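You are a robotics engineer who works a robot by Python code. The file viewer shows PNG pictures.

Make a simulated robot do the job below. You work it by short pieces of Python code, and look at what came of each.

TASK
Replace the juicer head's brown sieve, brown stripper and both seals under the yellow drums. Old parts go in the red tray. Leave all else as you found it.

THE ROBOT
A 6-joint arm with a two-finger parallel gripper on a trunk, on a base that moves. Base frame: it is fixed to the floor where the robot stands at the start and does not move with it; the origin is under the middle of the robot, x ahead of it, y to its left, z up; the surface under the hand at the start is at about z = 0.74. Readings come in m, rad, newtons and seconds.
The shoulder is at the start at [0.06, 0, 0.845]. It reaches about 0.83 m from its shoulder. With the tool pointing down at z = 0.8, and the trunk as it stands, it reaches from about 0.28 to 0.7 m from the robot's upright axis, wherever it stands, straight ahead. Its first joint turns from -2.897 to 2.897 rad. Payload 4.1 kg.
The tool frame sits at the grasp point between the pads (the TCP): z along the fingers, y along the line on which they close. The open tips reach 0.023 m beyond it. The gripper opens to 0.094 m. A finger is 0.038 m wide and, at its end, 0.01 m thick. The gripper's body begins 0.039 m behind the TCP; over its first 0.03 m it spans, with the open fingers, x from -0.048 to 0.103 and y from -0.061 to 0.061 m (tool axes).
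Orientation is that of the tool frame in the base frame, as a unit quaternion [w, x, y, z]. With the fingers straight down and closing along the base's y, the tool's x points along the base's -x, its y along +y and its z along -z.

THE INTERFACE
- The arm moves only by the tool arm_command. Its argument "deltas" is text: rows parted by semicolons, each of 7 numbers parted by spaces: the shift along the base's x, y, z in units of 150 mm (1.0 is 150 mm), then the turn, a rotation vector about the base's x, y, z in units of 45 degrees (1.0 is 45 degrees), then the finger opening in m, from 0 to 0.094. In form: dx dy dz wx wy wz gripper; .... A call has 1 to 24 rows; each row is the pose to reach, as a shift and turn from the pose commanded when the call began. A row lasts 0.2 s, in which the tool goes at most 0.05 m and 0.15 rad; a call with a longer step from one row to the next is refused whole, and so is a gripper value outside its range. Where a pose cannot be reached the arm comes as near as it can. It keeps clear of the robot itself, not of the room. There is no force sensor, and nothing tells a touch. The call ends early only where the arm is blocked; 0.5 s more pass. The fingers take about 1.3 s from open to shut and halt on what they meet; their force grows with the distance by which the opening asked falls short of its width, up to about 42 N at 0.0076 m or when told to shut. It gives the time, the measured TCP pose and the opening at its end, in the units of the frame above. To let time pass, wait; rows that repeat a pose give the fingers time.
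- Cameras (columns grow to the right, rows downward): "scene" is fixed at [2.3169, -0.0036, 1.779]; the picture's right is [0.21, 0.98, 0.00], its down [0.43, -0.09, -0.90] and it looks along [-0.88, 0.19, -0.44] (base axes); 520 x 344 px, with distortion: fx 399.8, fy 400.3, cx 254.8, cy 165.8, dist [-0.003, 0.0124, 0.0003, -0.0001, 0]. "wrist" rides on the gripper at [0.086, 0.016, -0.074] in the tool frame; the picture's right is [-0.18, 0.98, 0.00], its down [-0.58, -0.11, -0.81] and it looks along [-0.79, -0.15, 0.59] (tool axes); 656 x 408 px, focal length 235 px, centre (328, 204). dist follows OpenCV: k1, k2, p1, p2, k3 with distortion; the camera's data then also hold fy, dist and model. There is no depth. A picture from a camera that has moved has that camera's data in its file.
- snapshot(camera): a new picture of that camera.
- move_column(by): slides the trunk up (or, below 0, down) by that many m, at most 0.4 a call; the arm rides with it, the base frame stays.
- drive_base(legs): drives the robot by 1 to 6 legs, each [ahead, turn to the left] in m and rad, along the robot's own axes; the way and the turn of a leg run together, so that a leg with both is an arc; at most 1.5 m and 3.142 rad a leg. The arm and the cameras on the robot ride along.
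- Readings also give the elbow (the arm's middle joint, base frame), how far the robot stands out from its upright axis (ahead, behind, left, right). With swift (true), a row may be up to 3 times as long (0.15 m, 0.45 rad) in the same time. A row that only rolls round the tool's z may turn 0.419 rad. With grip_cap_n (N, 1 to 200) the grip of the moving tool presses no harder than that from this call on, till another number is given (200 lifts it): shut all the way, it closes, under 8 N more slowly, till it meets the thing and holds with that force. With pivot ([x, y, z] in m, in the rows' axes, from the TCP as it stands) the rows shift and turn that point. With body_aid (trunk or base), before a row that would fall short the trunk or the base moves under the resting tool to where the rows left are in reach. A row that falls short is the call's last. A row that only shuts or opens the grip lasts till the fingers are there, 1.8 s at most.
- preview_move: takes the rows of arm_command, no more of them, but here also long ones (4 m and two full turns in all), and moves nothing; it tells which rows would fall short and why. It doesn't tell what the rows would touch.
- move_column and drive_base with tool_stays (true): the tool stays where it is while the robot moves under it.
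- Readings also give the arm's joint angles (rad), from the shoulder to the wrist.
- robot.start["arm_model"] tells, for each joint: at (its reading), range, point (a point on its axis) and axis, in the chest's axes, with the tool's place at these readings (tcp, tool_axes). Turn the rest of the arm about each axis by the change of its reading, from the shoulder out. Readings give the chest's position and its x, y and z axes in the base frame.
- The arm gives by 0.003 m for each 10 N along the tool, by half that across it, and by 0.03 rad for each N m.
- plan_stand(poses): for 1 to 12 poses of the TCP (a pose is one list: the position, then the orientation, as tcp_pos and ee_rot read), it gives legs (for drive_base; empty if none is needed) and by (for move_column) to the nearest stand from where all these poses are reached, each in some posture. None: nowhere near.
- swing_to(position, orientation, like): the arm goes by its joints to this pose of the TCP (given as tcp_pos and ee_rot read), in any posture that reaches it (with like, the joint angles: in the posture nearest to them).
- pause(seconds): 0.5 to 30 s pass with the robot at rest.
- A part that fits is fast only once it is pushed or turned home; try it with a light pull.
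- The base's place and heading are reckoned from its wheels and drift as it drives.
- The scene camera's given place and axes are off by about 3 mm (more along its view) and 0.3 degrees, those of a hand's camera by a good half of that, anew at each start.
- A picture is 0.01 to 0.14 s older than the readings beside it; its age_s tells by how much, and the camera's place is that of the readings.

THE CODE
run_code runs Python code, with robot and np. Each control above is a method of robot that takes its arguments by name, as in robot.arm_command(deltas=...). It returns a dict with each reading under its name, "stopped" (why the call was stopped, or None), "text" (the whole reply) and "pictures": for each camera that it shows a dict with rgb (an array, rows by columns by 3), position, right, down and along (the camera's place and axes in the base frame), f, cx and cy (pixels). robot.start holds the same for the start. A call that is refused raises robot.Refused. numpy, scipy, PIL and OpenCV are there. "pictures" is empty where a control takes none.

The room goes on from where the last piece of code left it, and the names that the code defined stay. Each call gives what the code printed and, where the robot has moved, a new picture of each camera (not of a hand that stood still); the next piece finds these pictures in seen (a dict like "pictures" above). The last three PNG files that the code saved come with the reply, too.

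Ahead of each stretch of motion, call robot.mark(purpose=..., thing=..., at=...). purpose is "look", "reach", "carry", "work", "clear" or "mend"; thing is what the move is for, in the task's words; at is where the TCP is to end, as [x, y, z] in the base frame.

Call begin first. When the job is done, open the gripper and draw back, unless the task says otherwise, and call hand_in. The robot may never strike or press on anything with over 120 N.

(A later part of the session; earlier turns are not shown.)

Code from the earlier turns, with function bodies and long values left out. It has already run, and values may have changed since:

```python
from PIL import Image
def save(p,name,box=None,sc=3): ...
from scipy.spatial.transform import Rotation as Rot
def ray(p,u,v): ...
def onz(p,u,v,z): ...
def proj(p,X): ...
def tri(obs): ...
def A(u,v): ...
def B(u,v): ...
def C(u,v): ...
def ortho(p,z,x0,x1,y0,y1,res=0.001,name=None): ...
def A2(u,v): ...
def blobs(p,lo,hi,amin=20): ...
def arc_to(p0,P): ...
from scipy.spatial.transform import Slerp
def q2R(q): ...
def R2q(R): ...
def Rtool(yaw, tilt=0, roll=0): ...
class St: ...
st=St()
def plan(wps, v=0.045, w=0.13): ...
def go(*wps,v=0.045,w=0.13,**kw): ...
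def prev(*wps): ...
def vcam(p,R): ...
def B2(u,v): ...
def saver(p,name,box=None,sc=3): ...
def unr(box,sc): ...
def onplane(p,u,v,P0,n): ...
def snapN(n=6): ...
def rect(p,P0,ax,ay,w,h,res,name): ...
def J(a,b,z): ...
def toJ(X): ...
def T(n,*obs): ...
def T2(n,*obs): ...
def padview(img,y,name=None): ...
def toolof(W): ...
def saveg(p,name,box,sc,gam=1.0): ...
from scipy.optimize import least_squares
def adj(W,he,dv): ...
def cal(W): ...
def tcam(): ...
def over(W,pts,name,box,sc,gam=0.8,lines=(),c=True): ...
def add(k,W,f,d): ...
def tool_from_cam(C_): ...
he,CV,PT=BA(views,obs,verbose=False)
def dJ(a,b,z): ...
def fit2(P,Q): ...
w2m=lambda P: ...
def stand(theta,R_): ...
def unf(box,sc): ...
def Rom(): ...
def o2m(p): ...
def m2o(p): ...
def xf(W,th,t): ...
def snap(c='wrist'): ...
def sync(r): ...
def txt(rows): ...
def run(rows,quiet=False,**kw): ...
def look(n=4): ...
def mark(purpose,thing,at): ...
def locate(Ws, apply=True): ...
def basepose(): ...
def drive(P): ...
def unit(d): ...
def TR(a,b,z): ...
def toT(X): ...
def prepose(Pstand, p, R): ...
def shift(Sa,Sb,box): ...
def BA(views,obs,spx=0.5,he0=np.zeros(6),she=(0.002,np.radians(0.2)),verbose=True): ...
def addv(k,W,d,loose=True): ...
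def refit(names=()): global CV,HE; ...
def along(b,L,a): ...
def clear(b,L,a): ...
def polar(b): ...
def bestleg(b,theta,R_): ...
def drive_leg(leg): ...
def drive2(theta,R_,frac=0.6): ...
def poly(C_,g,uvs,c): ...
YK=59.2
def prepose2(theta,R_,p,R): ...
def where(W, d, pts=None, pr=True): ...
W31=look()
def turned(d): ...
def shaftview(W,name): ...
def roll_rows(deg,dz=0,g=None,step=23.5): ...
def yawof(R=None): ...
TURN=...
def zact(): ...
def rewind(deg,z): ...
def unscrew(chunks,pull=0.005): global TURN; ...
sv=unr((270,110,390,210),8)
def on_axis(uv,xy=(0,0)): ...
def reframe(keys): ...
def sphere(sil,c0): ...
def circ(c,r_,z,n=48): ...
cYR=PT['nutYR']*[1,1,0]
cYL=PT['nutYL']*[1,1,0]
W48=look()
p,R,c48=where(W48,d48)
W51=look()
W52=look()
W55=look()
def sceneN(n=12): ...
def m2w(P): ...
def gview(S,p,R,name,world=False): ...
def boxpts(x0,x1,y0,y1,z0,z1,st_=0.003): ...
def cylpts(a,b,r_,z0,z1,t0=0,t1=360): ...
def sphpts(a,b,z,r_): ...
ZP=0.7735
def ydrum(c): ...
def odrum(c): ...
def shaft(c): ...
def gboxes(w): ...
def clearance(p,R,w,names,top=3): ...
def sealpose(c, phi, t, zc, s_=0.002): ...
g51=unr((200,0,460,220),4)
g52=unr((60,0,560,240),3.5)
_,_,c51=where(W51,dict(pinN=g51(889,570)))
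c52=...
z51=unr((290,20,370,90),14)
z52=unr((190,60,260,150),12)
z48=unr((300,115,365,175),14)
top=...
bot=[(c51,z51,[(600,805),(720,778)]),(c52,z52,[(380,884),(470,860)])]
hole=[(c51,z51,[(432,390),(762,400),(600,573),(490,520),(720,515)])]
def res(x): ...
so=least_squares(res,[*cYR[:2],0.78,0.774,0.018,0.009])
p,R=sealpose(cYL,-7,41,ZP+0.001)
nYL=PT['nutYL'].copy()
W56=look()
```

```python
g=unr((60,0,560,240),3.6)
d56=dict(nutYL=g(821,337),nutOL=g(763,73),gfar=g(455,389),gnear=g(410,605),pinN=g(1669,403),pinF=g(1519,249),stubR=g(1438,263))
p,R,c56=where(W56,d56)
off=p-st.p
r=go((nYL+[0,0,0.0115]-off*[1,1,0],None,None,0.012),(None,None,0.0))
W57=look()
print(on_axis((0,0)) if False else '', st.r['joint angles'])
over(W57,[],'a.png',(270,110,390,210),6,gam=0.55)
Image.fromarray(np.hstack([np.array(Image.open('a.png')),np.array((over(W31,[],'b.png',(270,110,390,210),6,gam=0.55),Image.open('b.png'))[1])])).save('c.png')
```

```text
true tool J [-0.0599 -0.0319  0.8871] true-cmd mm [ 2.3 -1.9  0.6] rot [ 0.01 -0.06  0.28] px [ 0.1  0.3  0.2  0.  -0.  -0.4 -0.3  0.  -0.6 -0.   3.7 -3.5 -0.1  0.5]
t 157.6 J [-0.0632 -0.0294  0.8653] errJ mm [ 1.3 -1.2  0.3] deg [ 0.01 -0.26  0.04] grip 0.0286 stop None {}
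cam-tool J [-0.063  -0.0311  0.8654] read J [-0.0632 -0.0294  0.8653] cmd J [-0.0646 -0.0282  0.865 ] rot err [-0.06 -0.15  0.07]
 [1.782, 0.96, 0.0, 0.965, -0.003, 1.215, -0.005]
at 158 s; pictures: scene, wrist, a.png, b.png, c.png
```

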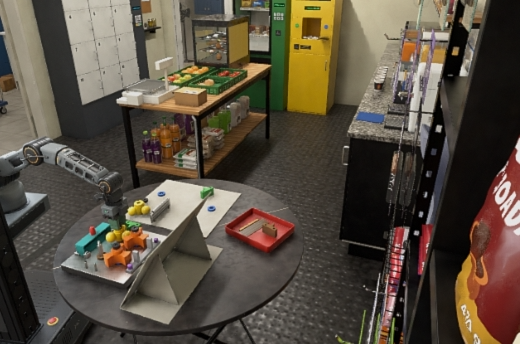

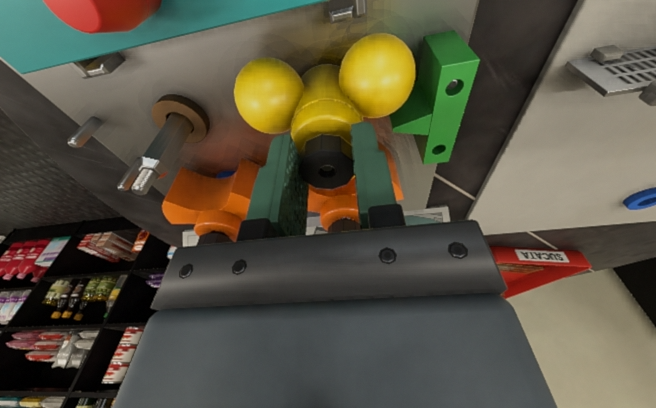

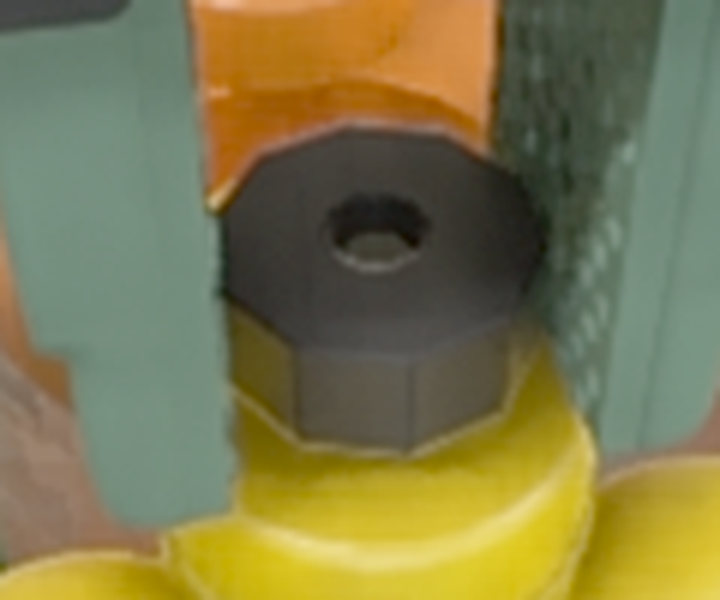

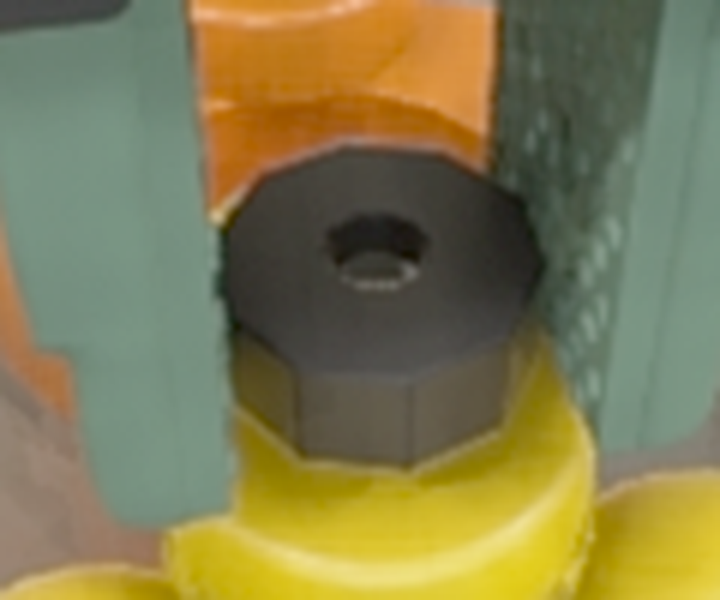

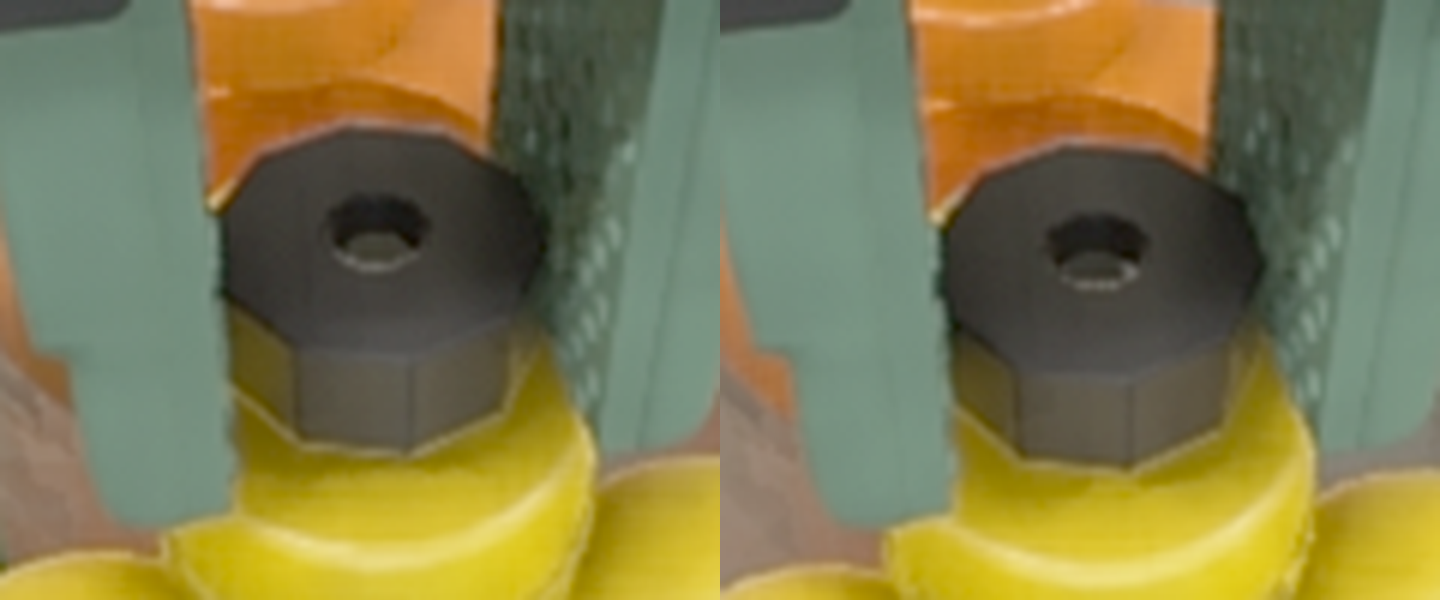

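```python
PITCH=0.0015
def stroke(deg,lead=0.0):
    global TURN
    rows=roll_rows(deg,dz=deg/360*PITCH,step=23.2)
    if lead: 
        rows=[(st.p+[0,0,lead],st.R,st.g)]+[(p+[0,0,lead],R,g) for p,R,g in rows]
    r=run(rows); TURN+=deg; return r
def regrip(deg,z=None):
    p=st.p.copy()
    if z is not None: p[2]=z
    run([(p,st.R,0.038),(p,st.R,0.038)],quiet=True)
    run(roll_rows(deg)+[],quiet=True)
    return go((None,None,0.0))
TURN=0
stroke(162,0.001)
regrip(-324); stroke(324)
regrip(-324); stroke(324)
regrip(-324)
free=unscrew([162,54,54,54],0.0055); print(free,TURN,yawof())
W58=look(); shaftview(W58,'a.png')
```

```text
t 159.6 J [-0.0631 -0.0302  0.8658] errJ mm [ 1.4 -2.  -0.9] deg [-0.36  0.36  0.29] grip 0.0286 stop None {}
t 165.0 J [-0.0633 -0.0273  0.8672] errJ mm [1.3 0.9 0.5] deg [-0.16  0.02 -0.07] grip 0.0282 stop None {}
t 168.2 J [-0.0622 -0.0275  0.8679] errJ mm [ 2.3  0.6 -0.1] deg [-0.36 -0.    0.04] grip 0.0282 stop None {}
t 173.2 J [-0.0632 -0.0288  0.8677] errJ mm [ 1.4 -0.6 -0.3] deg [ 0.07 -0.09 -0.07] grip 0.0268 stop None {}
t 176.5 J [-0.0627 -0.0275  0.8695] errJ mm [1.9 0.6 0.1] deg [-0.25  0.04  0.55] grip 0.0267 stop None {}
t 181.5 J [-0.0639 -0.0289  0.869 ] errJ mm [ 0.7 -0.7 -0.4] deg [-0.12 -0.23  0.09] grip 0.0276 stop None {}
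t 183.9 J [-0.0629 -0.0305  0.871 ] errJ mm [ 1.7 -2.4 -4.2] deg [-0.51 -0.01  0.19] grip 0.0269 stop None {}
  turned 972 lag mm -3.9
t 185.0 J [-0.0613 -0.0307  0.8716] errJ mm [ 3.2 -2.5 -3.8] deg [-0.64 -0.11 -0.08] grip 0.0269 stop None {}
  turned 1026 lag mm -3.6
t 186.2 J [-0.0621 -0.0298  0.8713] errJ mm [ 2.5 -1.6 -4.3] deg [-0.24 -0.08  0.18] grip 0.0266 stop None {}
  turned 1080 lag mm -4.0
t 187.1 J [-0.0633 -0.028   0.8775] errJ mm [1.2 0.2 1.8] deg [-0.43 -0.15  0.19] grip 0.0266 stop None {}
  turned 1134 lag mm 2.1
True 1134 -138.80000000000004
cam-tool J [-0.0644 -0.0279  0.8781] read J [-0.0633 -0.028   0.8775] cmd J [-0.0646 -0.0282  0.8757] rot err [-0.38 -0.15  0.13]
at 187 s; pictures: scene, wrist, a.png
```

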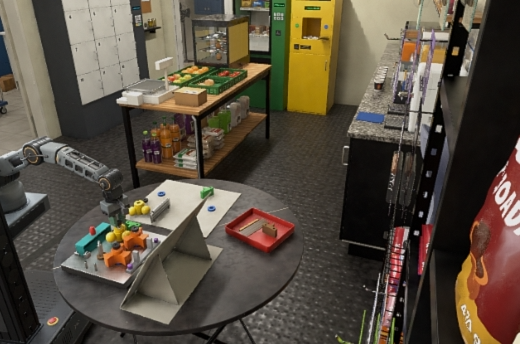

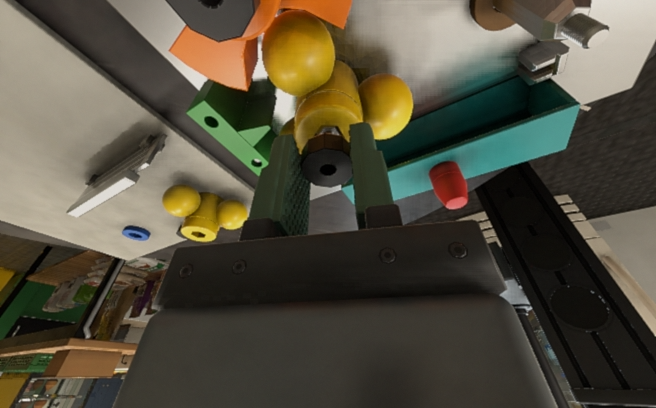

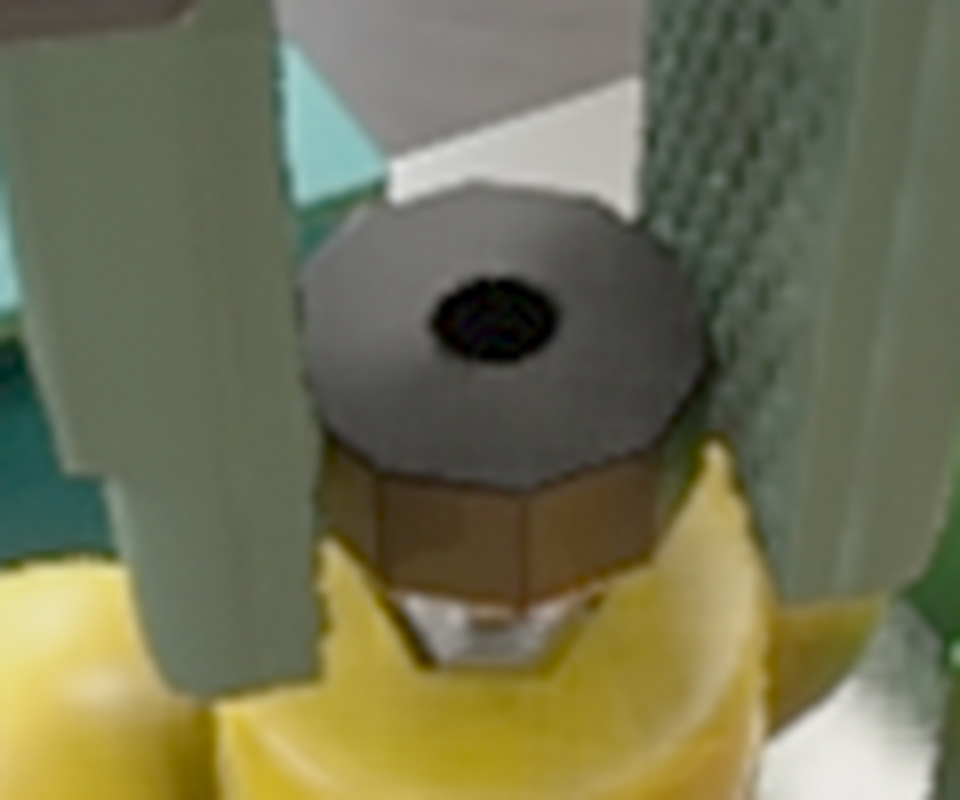

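```python
g55=unr((60,0,600,240),3); C55=cal(W55)
t_=onz(C55,*g55(1408,540),0.7735); o_,d_=ray(C55,*g55(1365,588)); k_=((t_[:2]-o_[:2])@d_[:2])/(d_[:2]@d_[:2]); ZT=(o_+k_*d_)[2]; print('table z',ZT)
kt=on_axis(sv(495,320))[2]; print(kt)
KPL=np.array([0.505,-0.245,ZT]); pk=KPL+[0,0,0.018+kt]
mark('carry','black knob of the left yellow drum',pk)
r=go((dJ(0,0,0.018),None,None,0.012),(dJ(0,0,0.036),None,None),(J(-0.22,-0.14,0.90),Rtool(172),None),(pk+[0,0,0.06],Rtool(138),None),(pk+[0,0,0.012],None,None,0.025),(pk-[0,0,0.0015],None,None,0.007),v=0.048,w=0.145)
W59=look()
over(W59,[],'a.png',(250,60,410,210),4,gam=0.7)
```

```text
table z 0.7474654228979715
0.013404648463599109
t 191.2 J [-0.3513 -0.2382  0.7777] errJ mm [ 2.1 -1.3  0.3] deg [ 0.17 -0.19  0.29] grip 0.0266 stop None {}
cam-tool J [-0.3524 -0.2386  0.7778] read J [-0.3513 -0.2382  0.7777] cmd J [-0.3534 -0.2368  0.7774] rot err [ 0.16 -0.09  0.4 ]
at 191 s; pictures: scene, wrist, a.png
```

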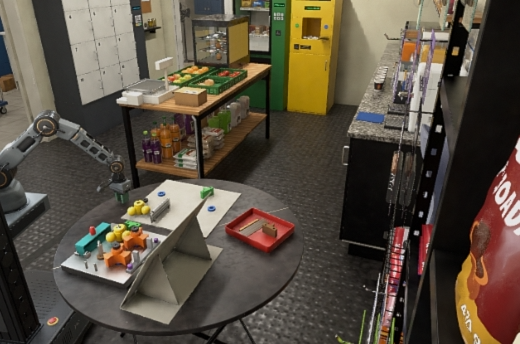

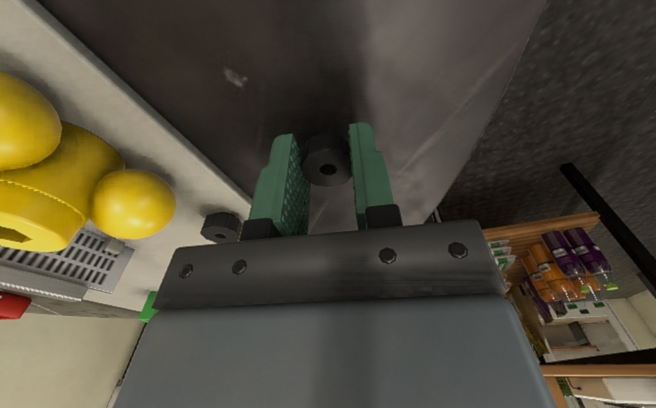

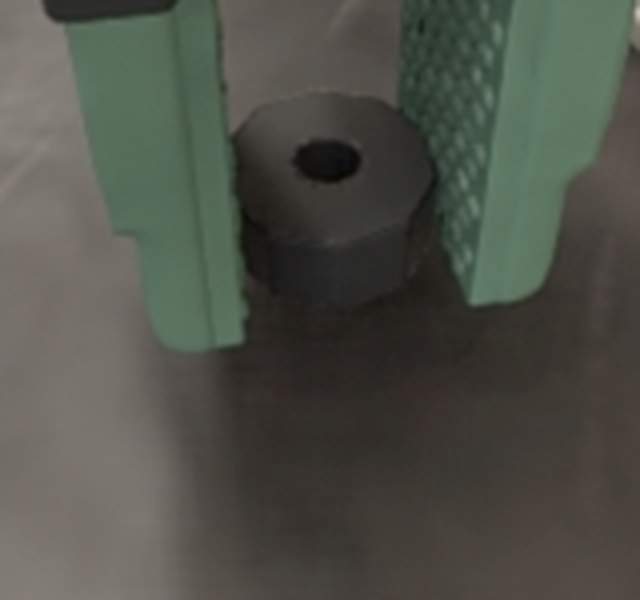

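```python
r=go((dJ(0,0,-0.003),None,None))
mark('clear','black knob of the left yellow drum',st.p+[0,0,0.05])
r=go((None,None,0.046))
W60=look(); KLpose=(st.p.copy(),st.R)
r=go((dJ(0,0,0.06),None,0.056,0.03))
W61=look()
mark('reach','left yellow drum',cYL+[0,0,0.849])
r=go((J(-0.25,-0.16,0.905),Rtool(110),0.058),(cYL+[0,0,0.905],Rtool(YK),None),(cYL+[0,0,0.872],None,None,0.02),v=0.048,w=0.145)
W62=look()
over(W61,[],'b.png',(60,0,600,240),3)
over(W62,list(PT.values()),'a.png',(60,0,560,240),3.6)
```

```text
t 191.9 J [-0.3512 -0.2389  0.7745] errJ mm [ 2.2 -2.1  0.1] deg [ 0.17 -0.19  0.29] grip 0.0266 stop None {}
t 192.6 J [-0.3512 -0.2388  0.7743] errJ mm [ 2.2 -1.9 -0.1] deg [ 0.06 -0.15 -0.22] grip 0.0456 stop None {}
cam-tool J [-0.3515 -0.238   0.7746] read J [-0.3512 -0.2388  0.7743] cmd J [-0.3534 -0.2368  0.7744] rot err [ 0.09 -0.07 -0.11]
t 193.6 J [-0.3532 -0.2371  0.8351] errJ mm [ 0.2 -0.3  0.7] deg [ 0.06 -0.15 -0.22] grip 0.0558 stop None {}
cam-tool J [-0.3532 -0.2361  0.8352] read J [-0.3532 -0.2371  0.8351] cmd J [-0.3534 -0.2368  0.8344] rot err [ 0.22 -0.14 -0.08]
t 196.6 J [-0.0609 -0.0313  0.8713] errJ mm [ 1.3 -1.2 -0.7] deg [-0.3  -0.16  0.04] grip 0.0575 stop None {}
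cam-tool J [-0.0627 -0.0309  0.8723] read J [-0.0609 -0.0313  0.8713] cmd J [-0.0622 -0.03    0.872 ] rot err [-0.29  0.12  0.  ]
at 197 s; pictures: scene, wrist, b.png, a.png
```

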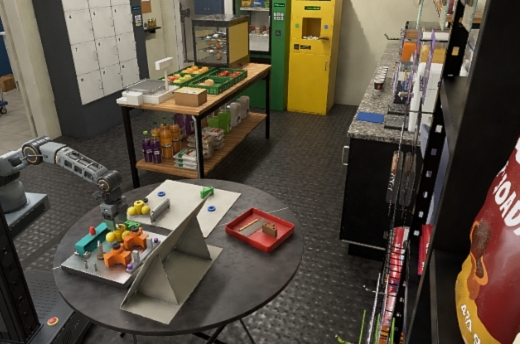

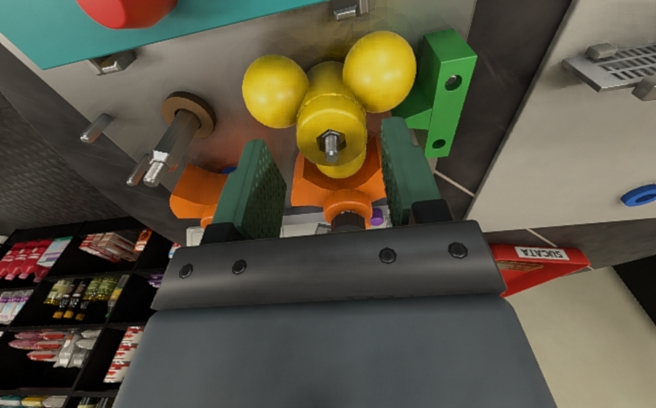

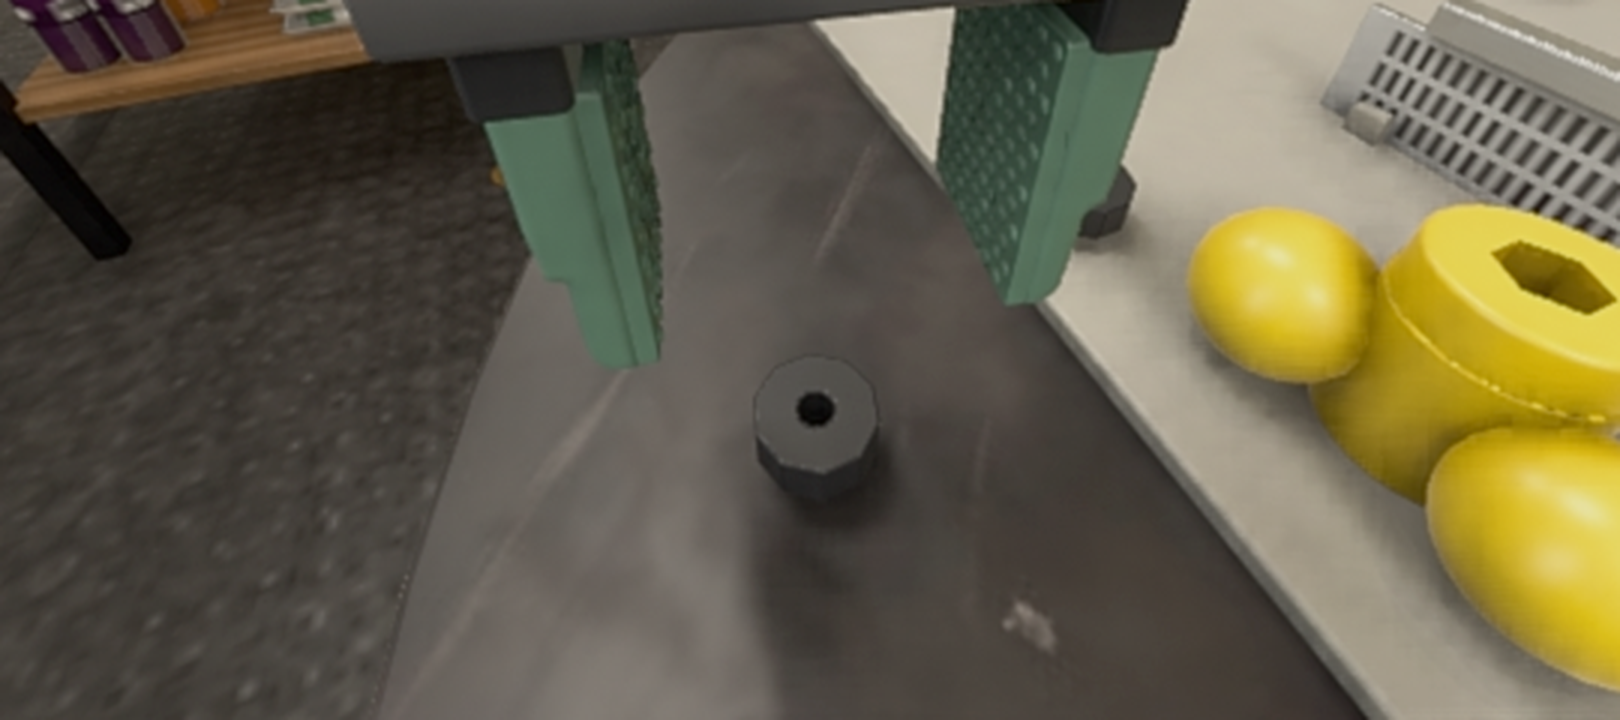

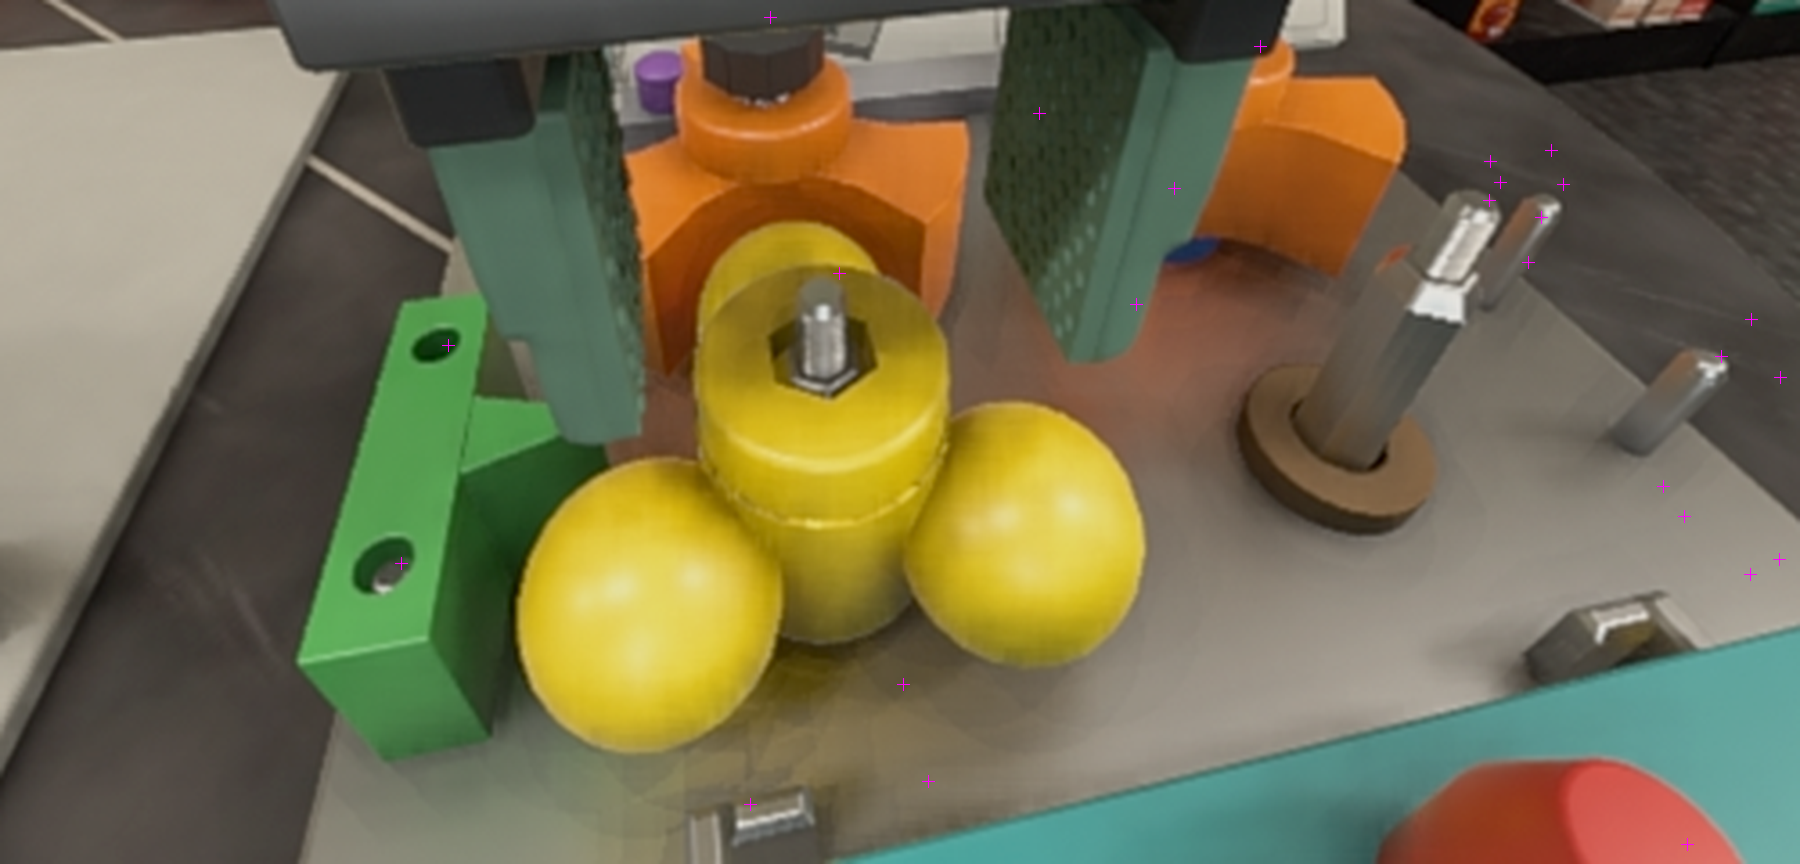

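```python
g=unr((60,0,560,240),3.6)
PT['stubL']=cYL+[0,0,0.8496]
d62=dict(gfar=g(436,344),gnear=g(383,565),pinN=g(1708,363),stubR=g(1474,203),stubL=g(821,292))
p,R,c62=where(W62,d62)
off=p-st.p
r=go((cYL+[0,0,0.8485]-off*[1,1,0],None,None,0.012),(None,None,0.0))
W63=look()
mark('work','left yellow drum',dJ(0,0,0.09))
r=go((dJ(0,0,0.02),None,None,0.008),(dJ(0.0005,0,0.075),None,None,0.016))
W64=look()
shaftview(W60,'c.png')
over(W63,[],'a.png',(200,0,460,220),4);over(W64,[],'b.png',(200,0,460,220),4)
```

```text
true tool J [-0.06   -0.0313  0.8726] true-cmd mm [ 2.3 -1.3  0.6] rot [-0.33  0.04  0.17] px [ 0.4 -0.4 -0.1  0.4 -0.3  0.6 -0.  -0.2  0.1 -0.2]
t 198.6 J [-0.0635 -0.0299  0.8505] errJ mm [ 1.  -1.1  2. ] deg [ 0.05 -0.1  -0.06] grip 0.0415 stop None {}
cam-tool J [-0.0637 -0.03    0.8511] read J [-0.0635 -0.0299  0.8505] cmd J [-0.0645 -0.0288  0.8485] rot err [-0.04 -0.12 -0.06]
t 200.4 J [-0.0636 -0.03    0.9238] errJ mm [ 0.4 -1.2  0.3] deg [ 0.05 -0.1  -0.06] grip 0.0415 stop None {}
cam-tool J [-0.0639 -0.0292  0.9236] read J [-0.0636 -0.03    0.9238] cmd J [-0.064  -0.0288  0.9235] rot err [ 0.02 -0.1   0.01]
at 200 s; pictures: scene, wrist, c.png, a.png, b.png
```

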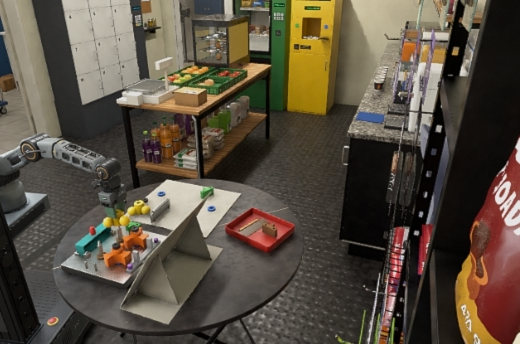

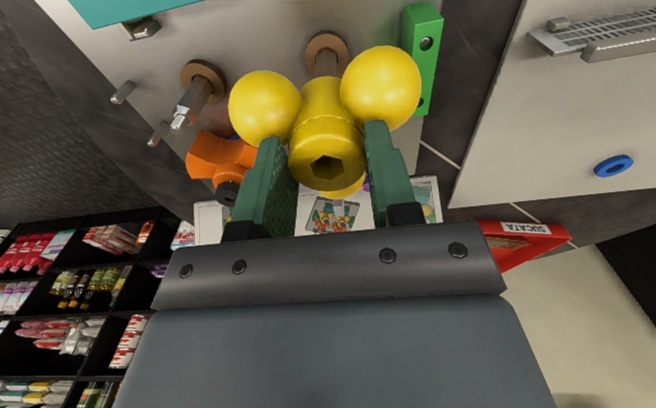

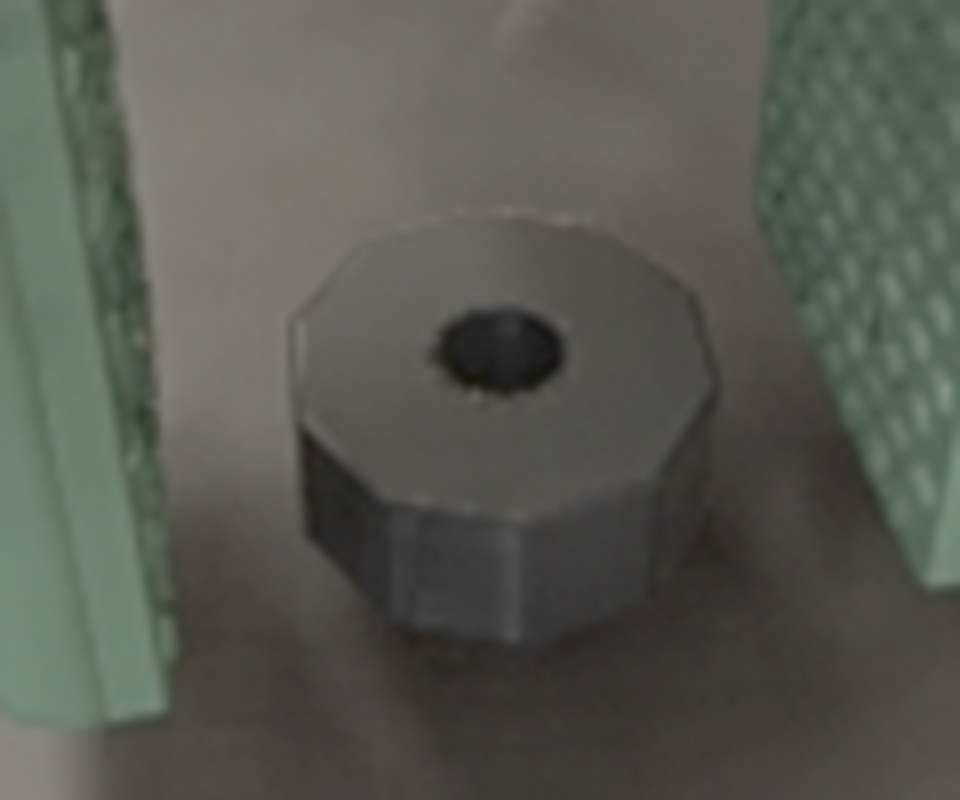

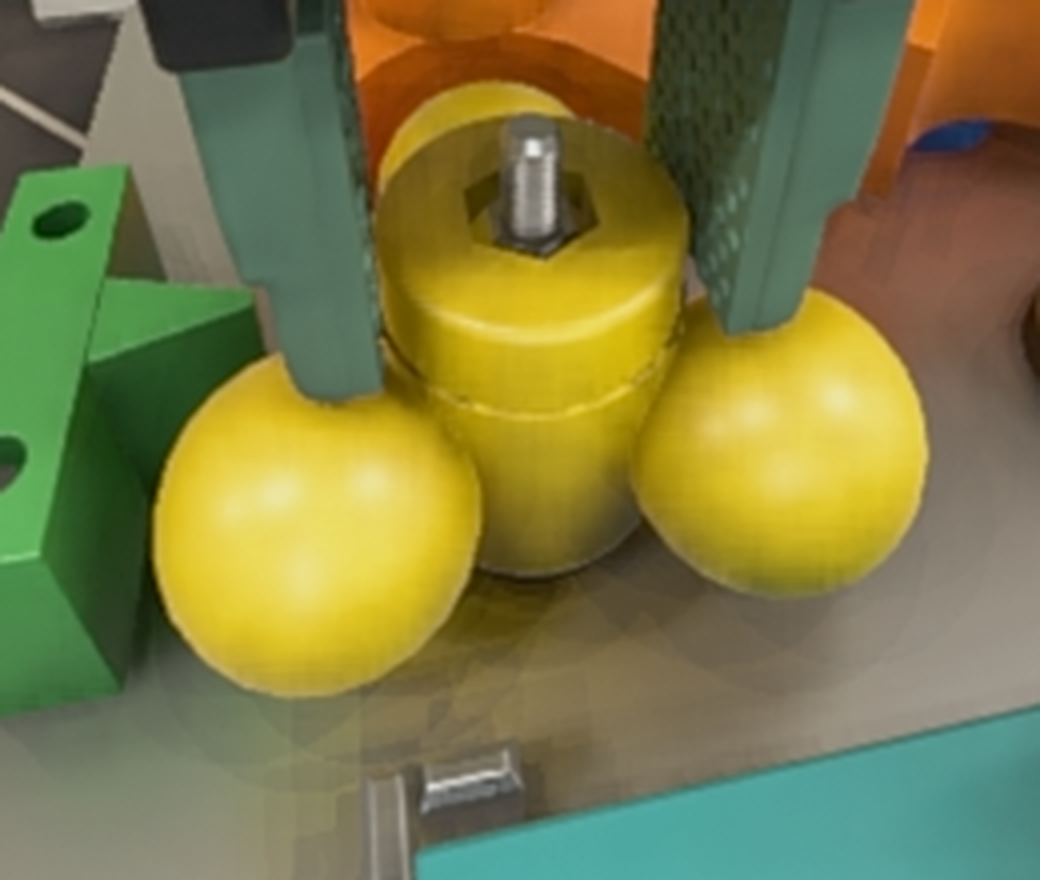

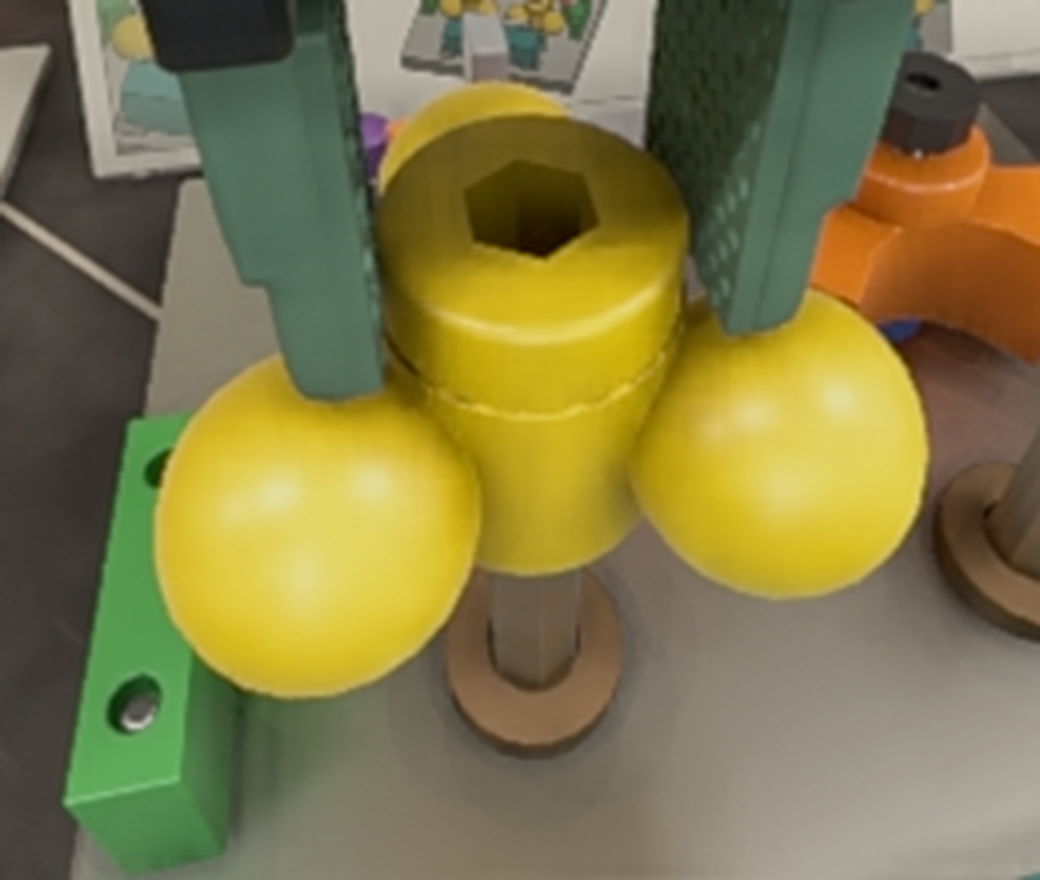

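```python
DPL=np.array([0.605,-0.315,0.740])
mark('carry','left yellow drum',DPL+[0,0,0.0702])
r=go((dJ(0,0,0.018),None,None,0.02),(DPL+[0.05,0.02,0.2],None,None),(DPL+[0,0,0.15],None,None),(DPL+[0,0,0.0702+0.014],None,None,0.03),(DPL+[0,0,0.0702-0.002],None,None,0.006))
W65=look()
mark('clear','left yellow drum',st.p+[0,0,0.06])
r=go((None,None,0.056))
W66=look()
over(W65,[],'a.png',(200,0,460,220),3);over(W66,[],'b.png',(200,0,460,220),3)
```

```text
t 203.5 J [-0.2293 -0.247   0.809 ] errJ mm [ 2.4 -0.1  0.8] deg [ 0.05 -0.1  -0.06] grip 0.0415 stop None {}
cam-tool J [-0.2295 -0.2482  0.8089] read J [-0.2293 -0.247   0.809 ] cmd J [-0.2317 -0.2469  0.8082] rot err [-0.04  0.04  0.  ]
t 204.5 J [-0.2292 -0.247   0.8089] errJ mm [ 2.5 -0.1  0.7] deg [ 0.05 -0.1  -0.06] grip 0.0561 stop None {}
cam-tool J [-0.2295 -0.2481  0.8087] read J [-0.2292 -0.247   0.8089] cmd J [-0.2317 -0.2469  0.8082] rot err [-0.02  0.04  0.  ]
at 205 s; pictures: scene, wrist, a.png, b.png
```

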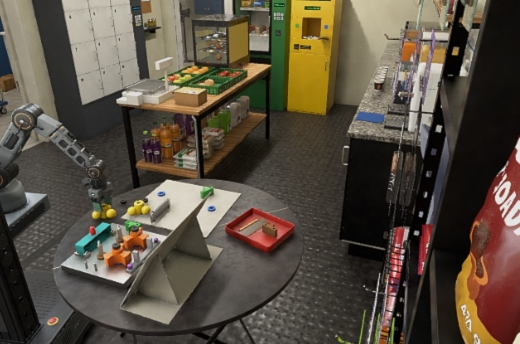

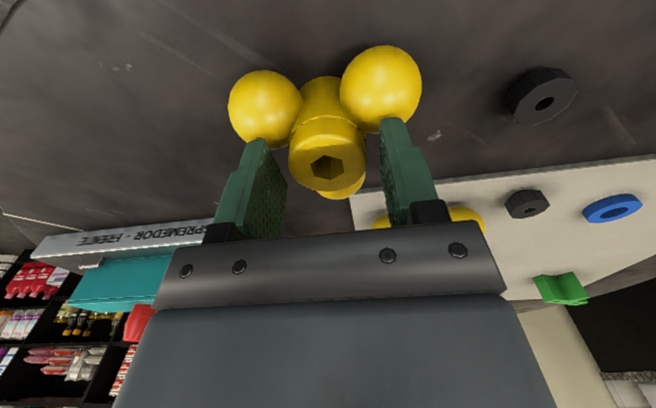

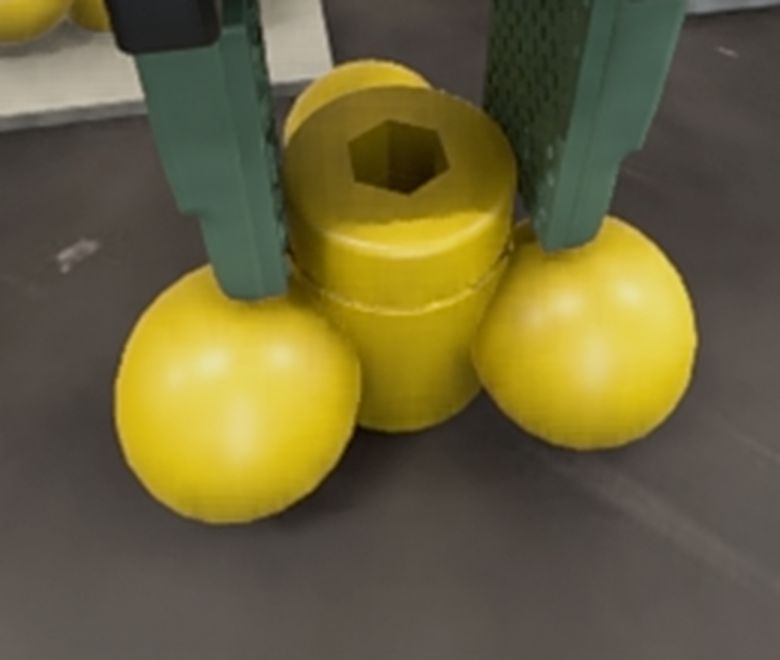

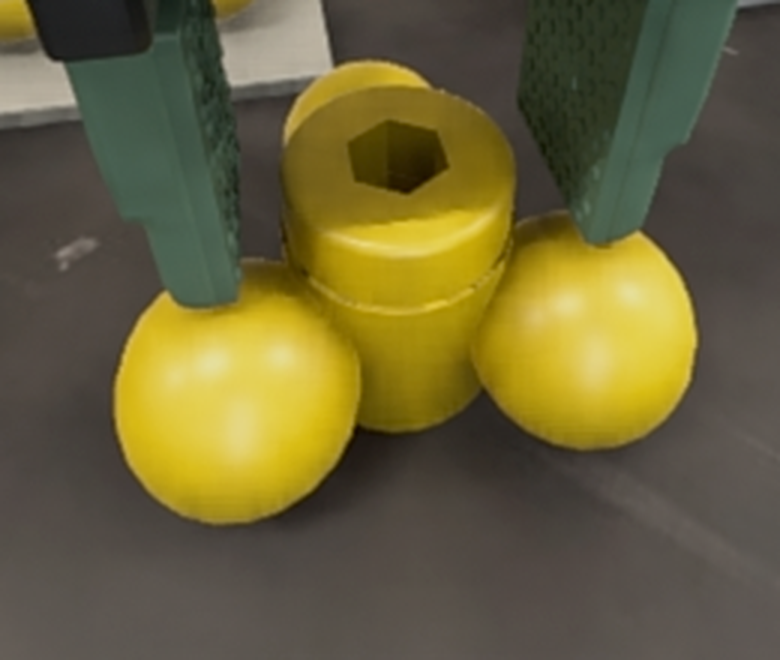

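```python
DLpose=(st.p.copy(),st.R)
pS,RS=sealpose(cYR,-9,39.5,ZP+0.001)
mark('reach','old right seal',pS)
r=go((dJ(0,0,0.07),None,None,0.03))
W67=look()
ph=pS+[0,0,0.105]
r=go((st.p+(ph-st.p)*0.3+[0,0,0.03],Slerp([0,1],Rot.concatenate([st.R,RS]))(0.3),0.048),(ph,RS,None),(pS+[0,0,0.05],None,None,0.025),v=0.048,w=0.145)
W68=look(); print(st.r['joint angles'])
over(W68,list(PT.values()),'a.png',(60,0,600,260),3.3,lines=[circ(cYR,0.0188,0.7806)])
```

```text
t 205.6 J [-0.2298 -0.2468  0.8776] errJ mm [ 1.9  0.1 -0.6] deg [ 0.21 -0.15 -0.06] grip 0.0561 stop None {}
cam-tool J [-0.2307 -0.2474  0.8775] read J [-0.2298 -0.2468  0.8776] cmd J [-0.2317 -0.2469  0.8782] rot err [-0.07 -0.11  0.08]
t 209.1 J [ 0.0539 -0.0307  0.855 ] errJ mm [-1.4  0.9  1.2] deg [ 0.1  -0.05  0.28] grip 0.0483 stop None {}
cam-tool J [ 0.0544 -0.0311  0.856 ] read J [ 0.0539 -0.0307  0.855 ] cmd J [ 0.0553 -0.0317  0.8538] rot err [ 0.1  -0.02  0.31]
[2.152, 1.169, 0.0, 0.723, 0.672, 1.466, 1.187]
at 209 s; pictures: scene, wrist, a.png
```

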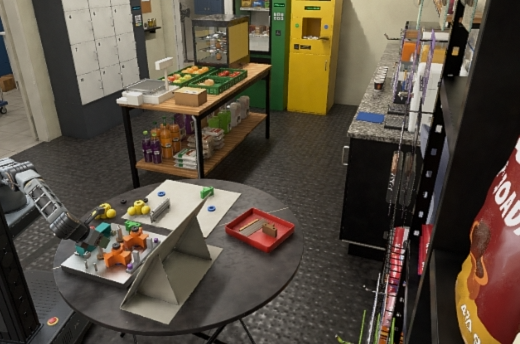

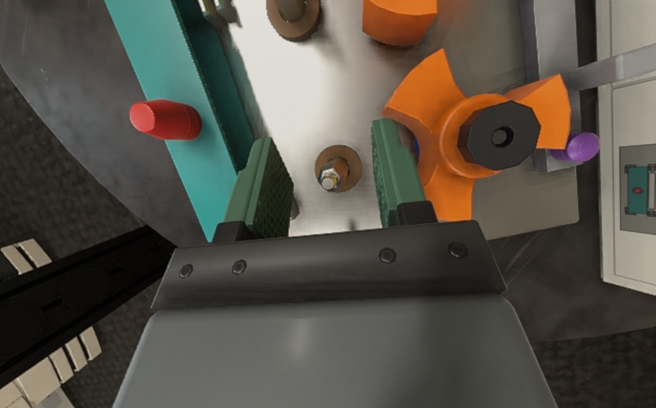

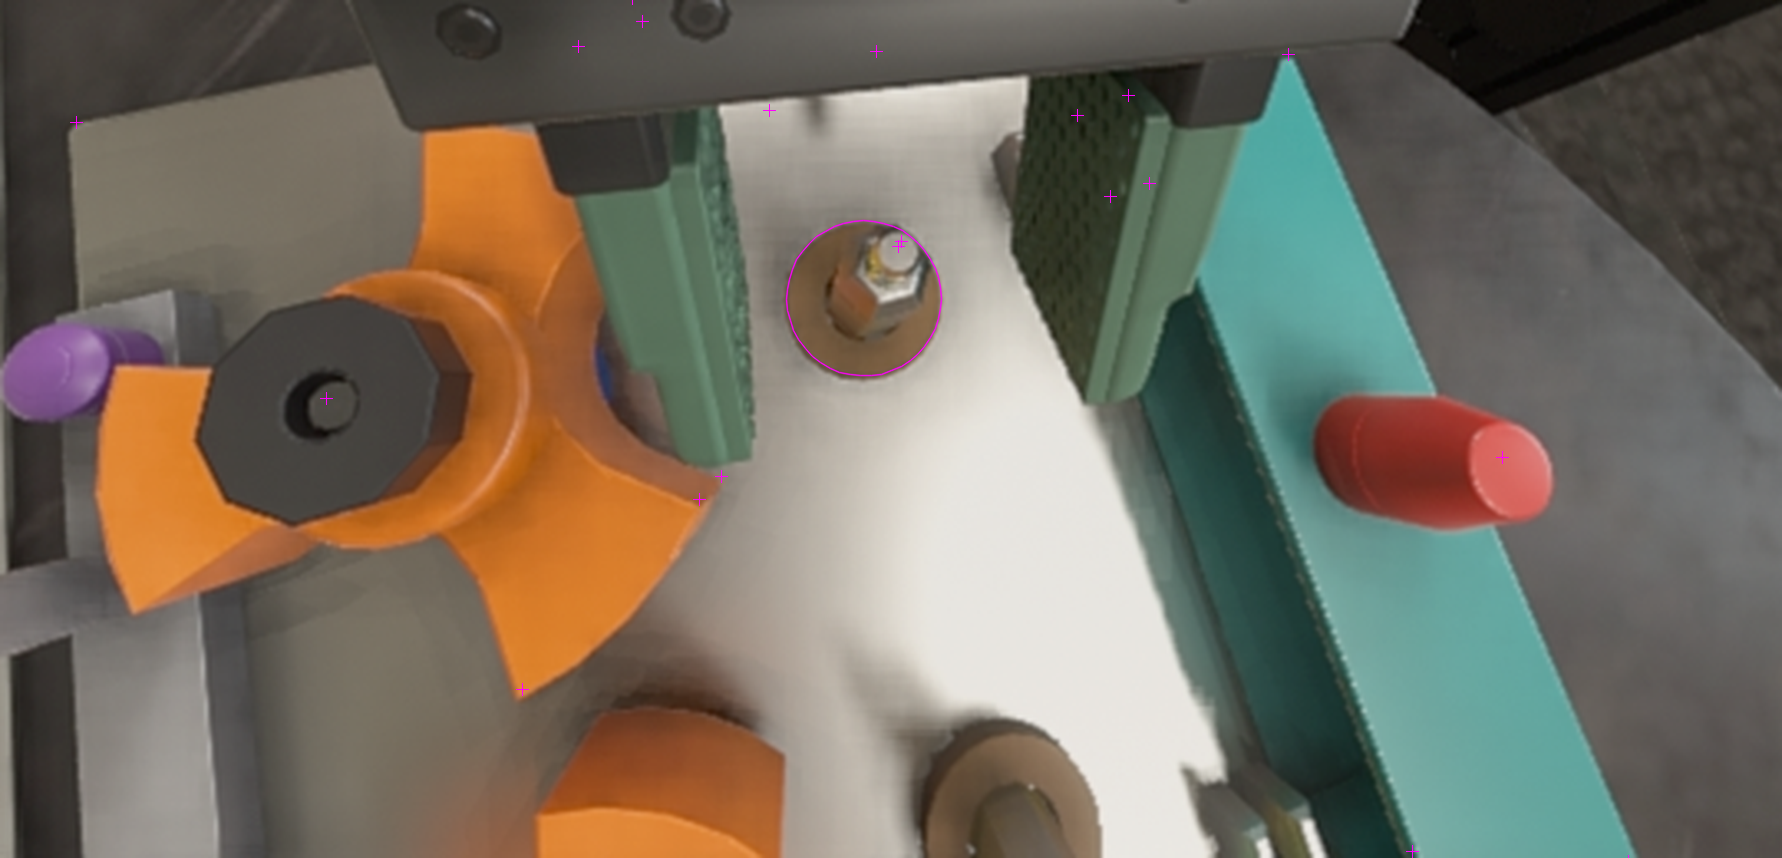

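```python
g=unr((60,0,600,260),3.3)
d68=dict(nutOR=g(321,404),stubR=g(897,251),otip=g(700,505),otip2=g(520,699),trFR=g(1289,57),plBR=g(70,127))
p,R,c68=where(W68,d68); off=p-st.p
r=go((pS+[0,0,0.012]-off*[1,1,0],None,0.047,0.014),(pS-off*[1,1,0.5],None,None,0.005))
W69=look()
over(W69,list(PT.values()),'a.png',(180,40,500,260),4.5,lines=[circ(cYR,0.0188,0.7806)])
```

```text
true tool J [ 0.0553 -0.0315  0.8554] true-cmd mm [-0.1  0.2  1.7] rot [ 0.03 -0.01  0.21] px [ 0.  -0.6 -0.4  0.1  0.7 -0.1  0.   0.3  0.   0.3 -0.3  0.2]
t 210.9 J [ 0.0568 -0.0335  0.8049] errJ mm [ 1.5 -1.6  2. ] deg [ 0.15  0.09 -0.08] grip 0.0475 stop None {}
cam-tool J [ 0.0546 -0.0312  0.8062] read J [ 0.0568 -0.0335  0.8049] cmd J [ 0.0554 -0.0319  0.8029] rot err [ 0.18  0.09 -0.05]
at 211 s; pictures: scene, wrist, a.png
```

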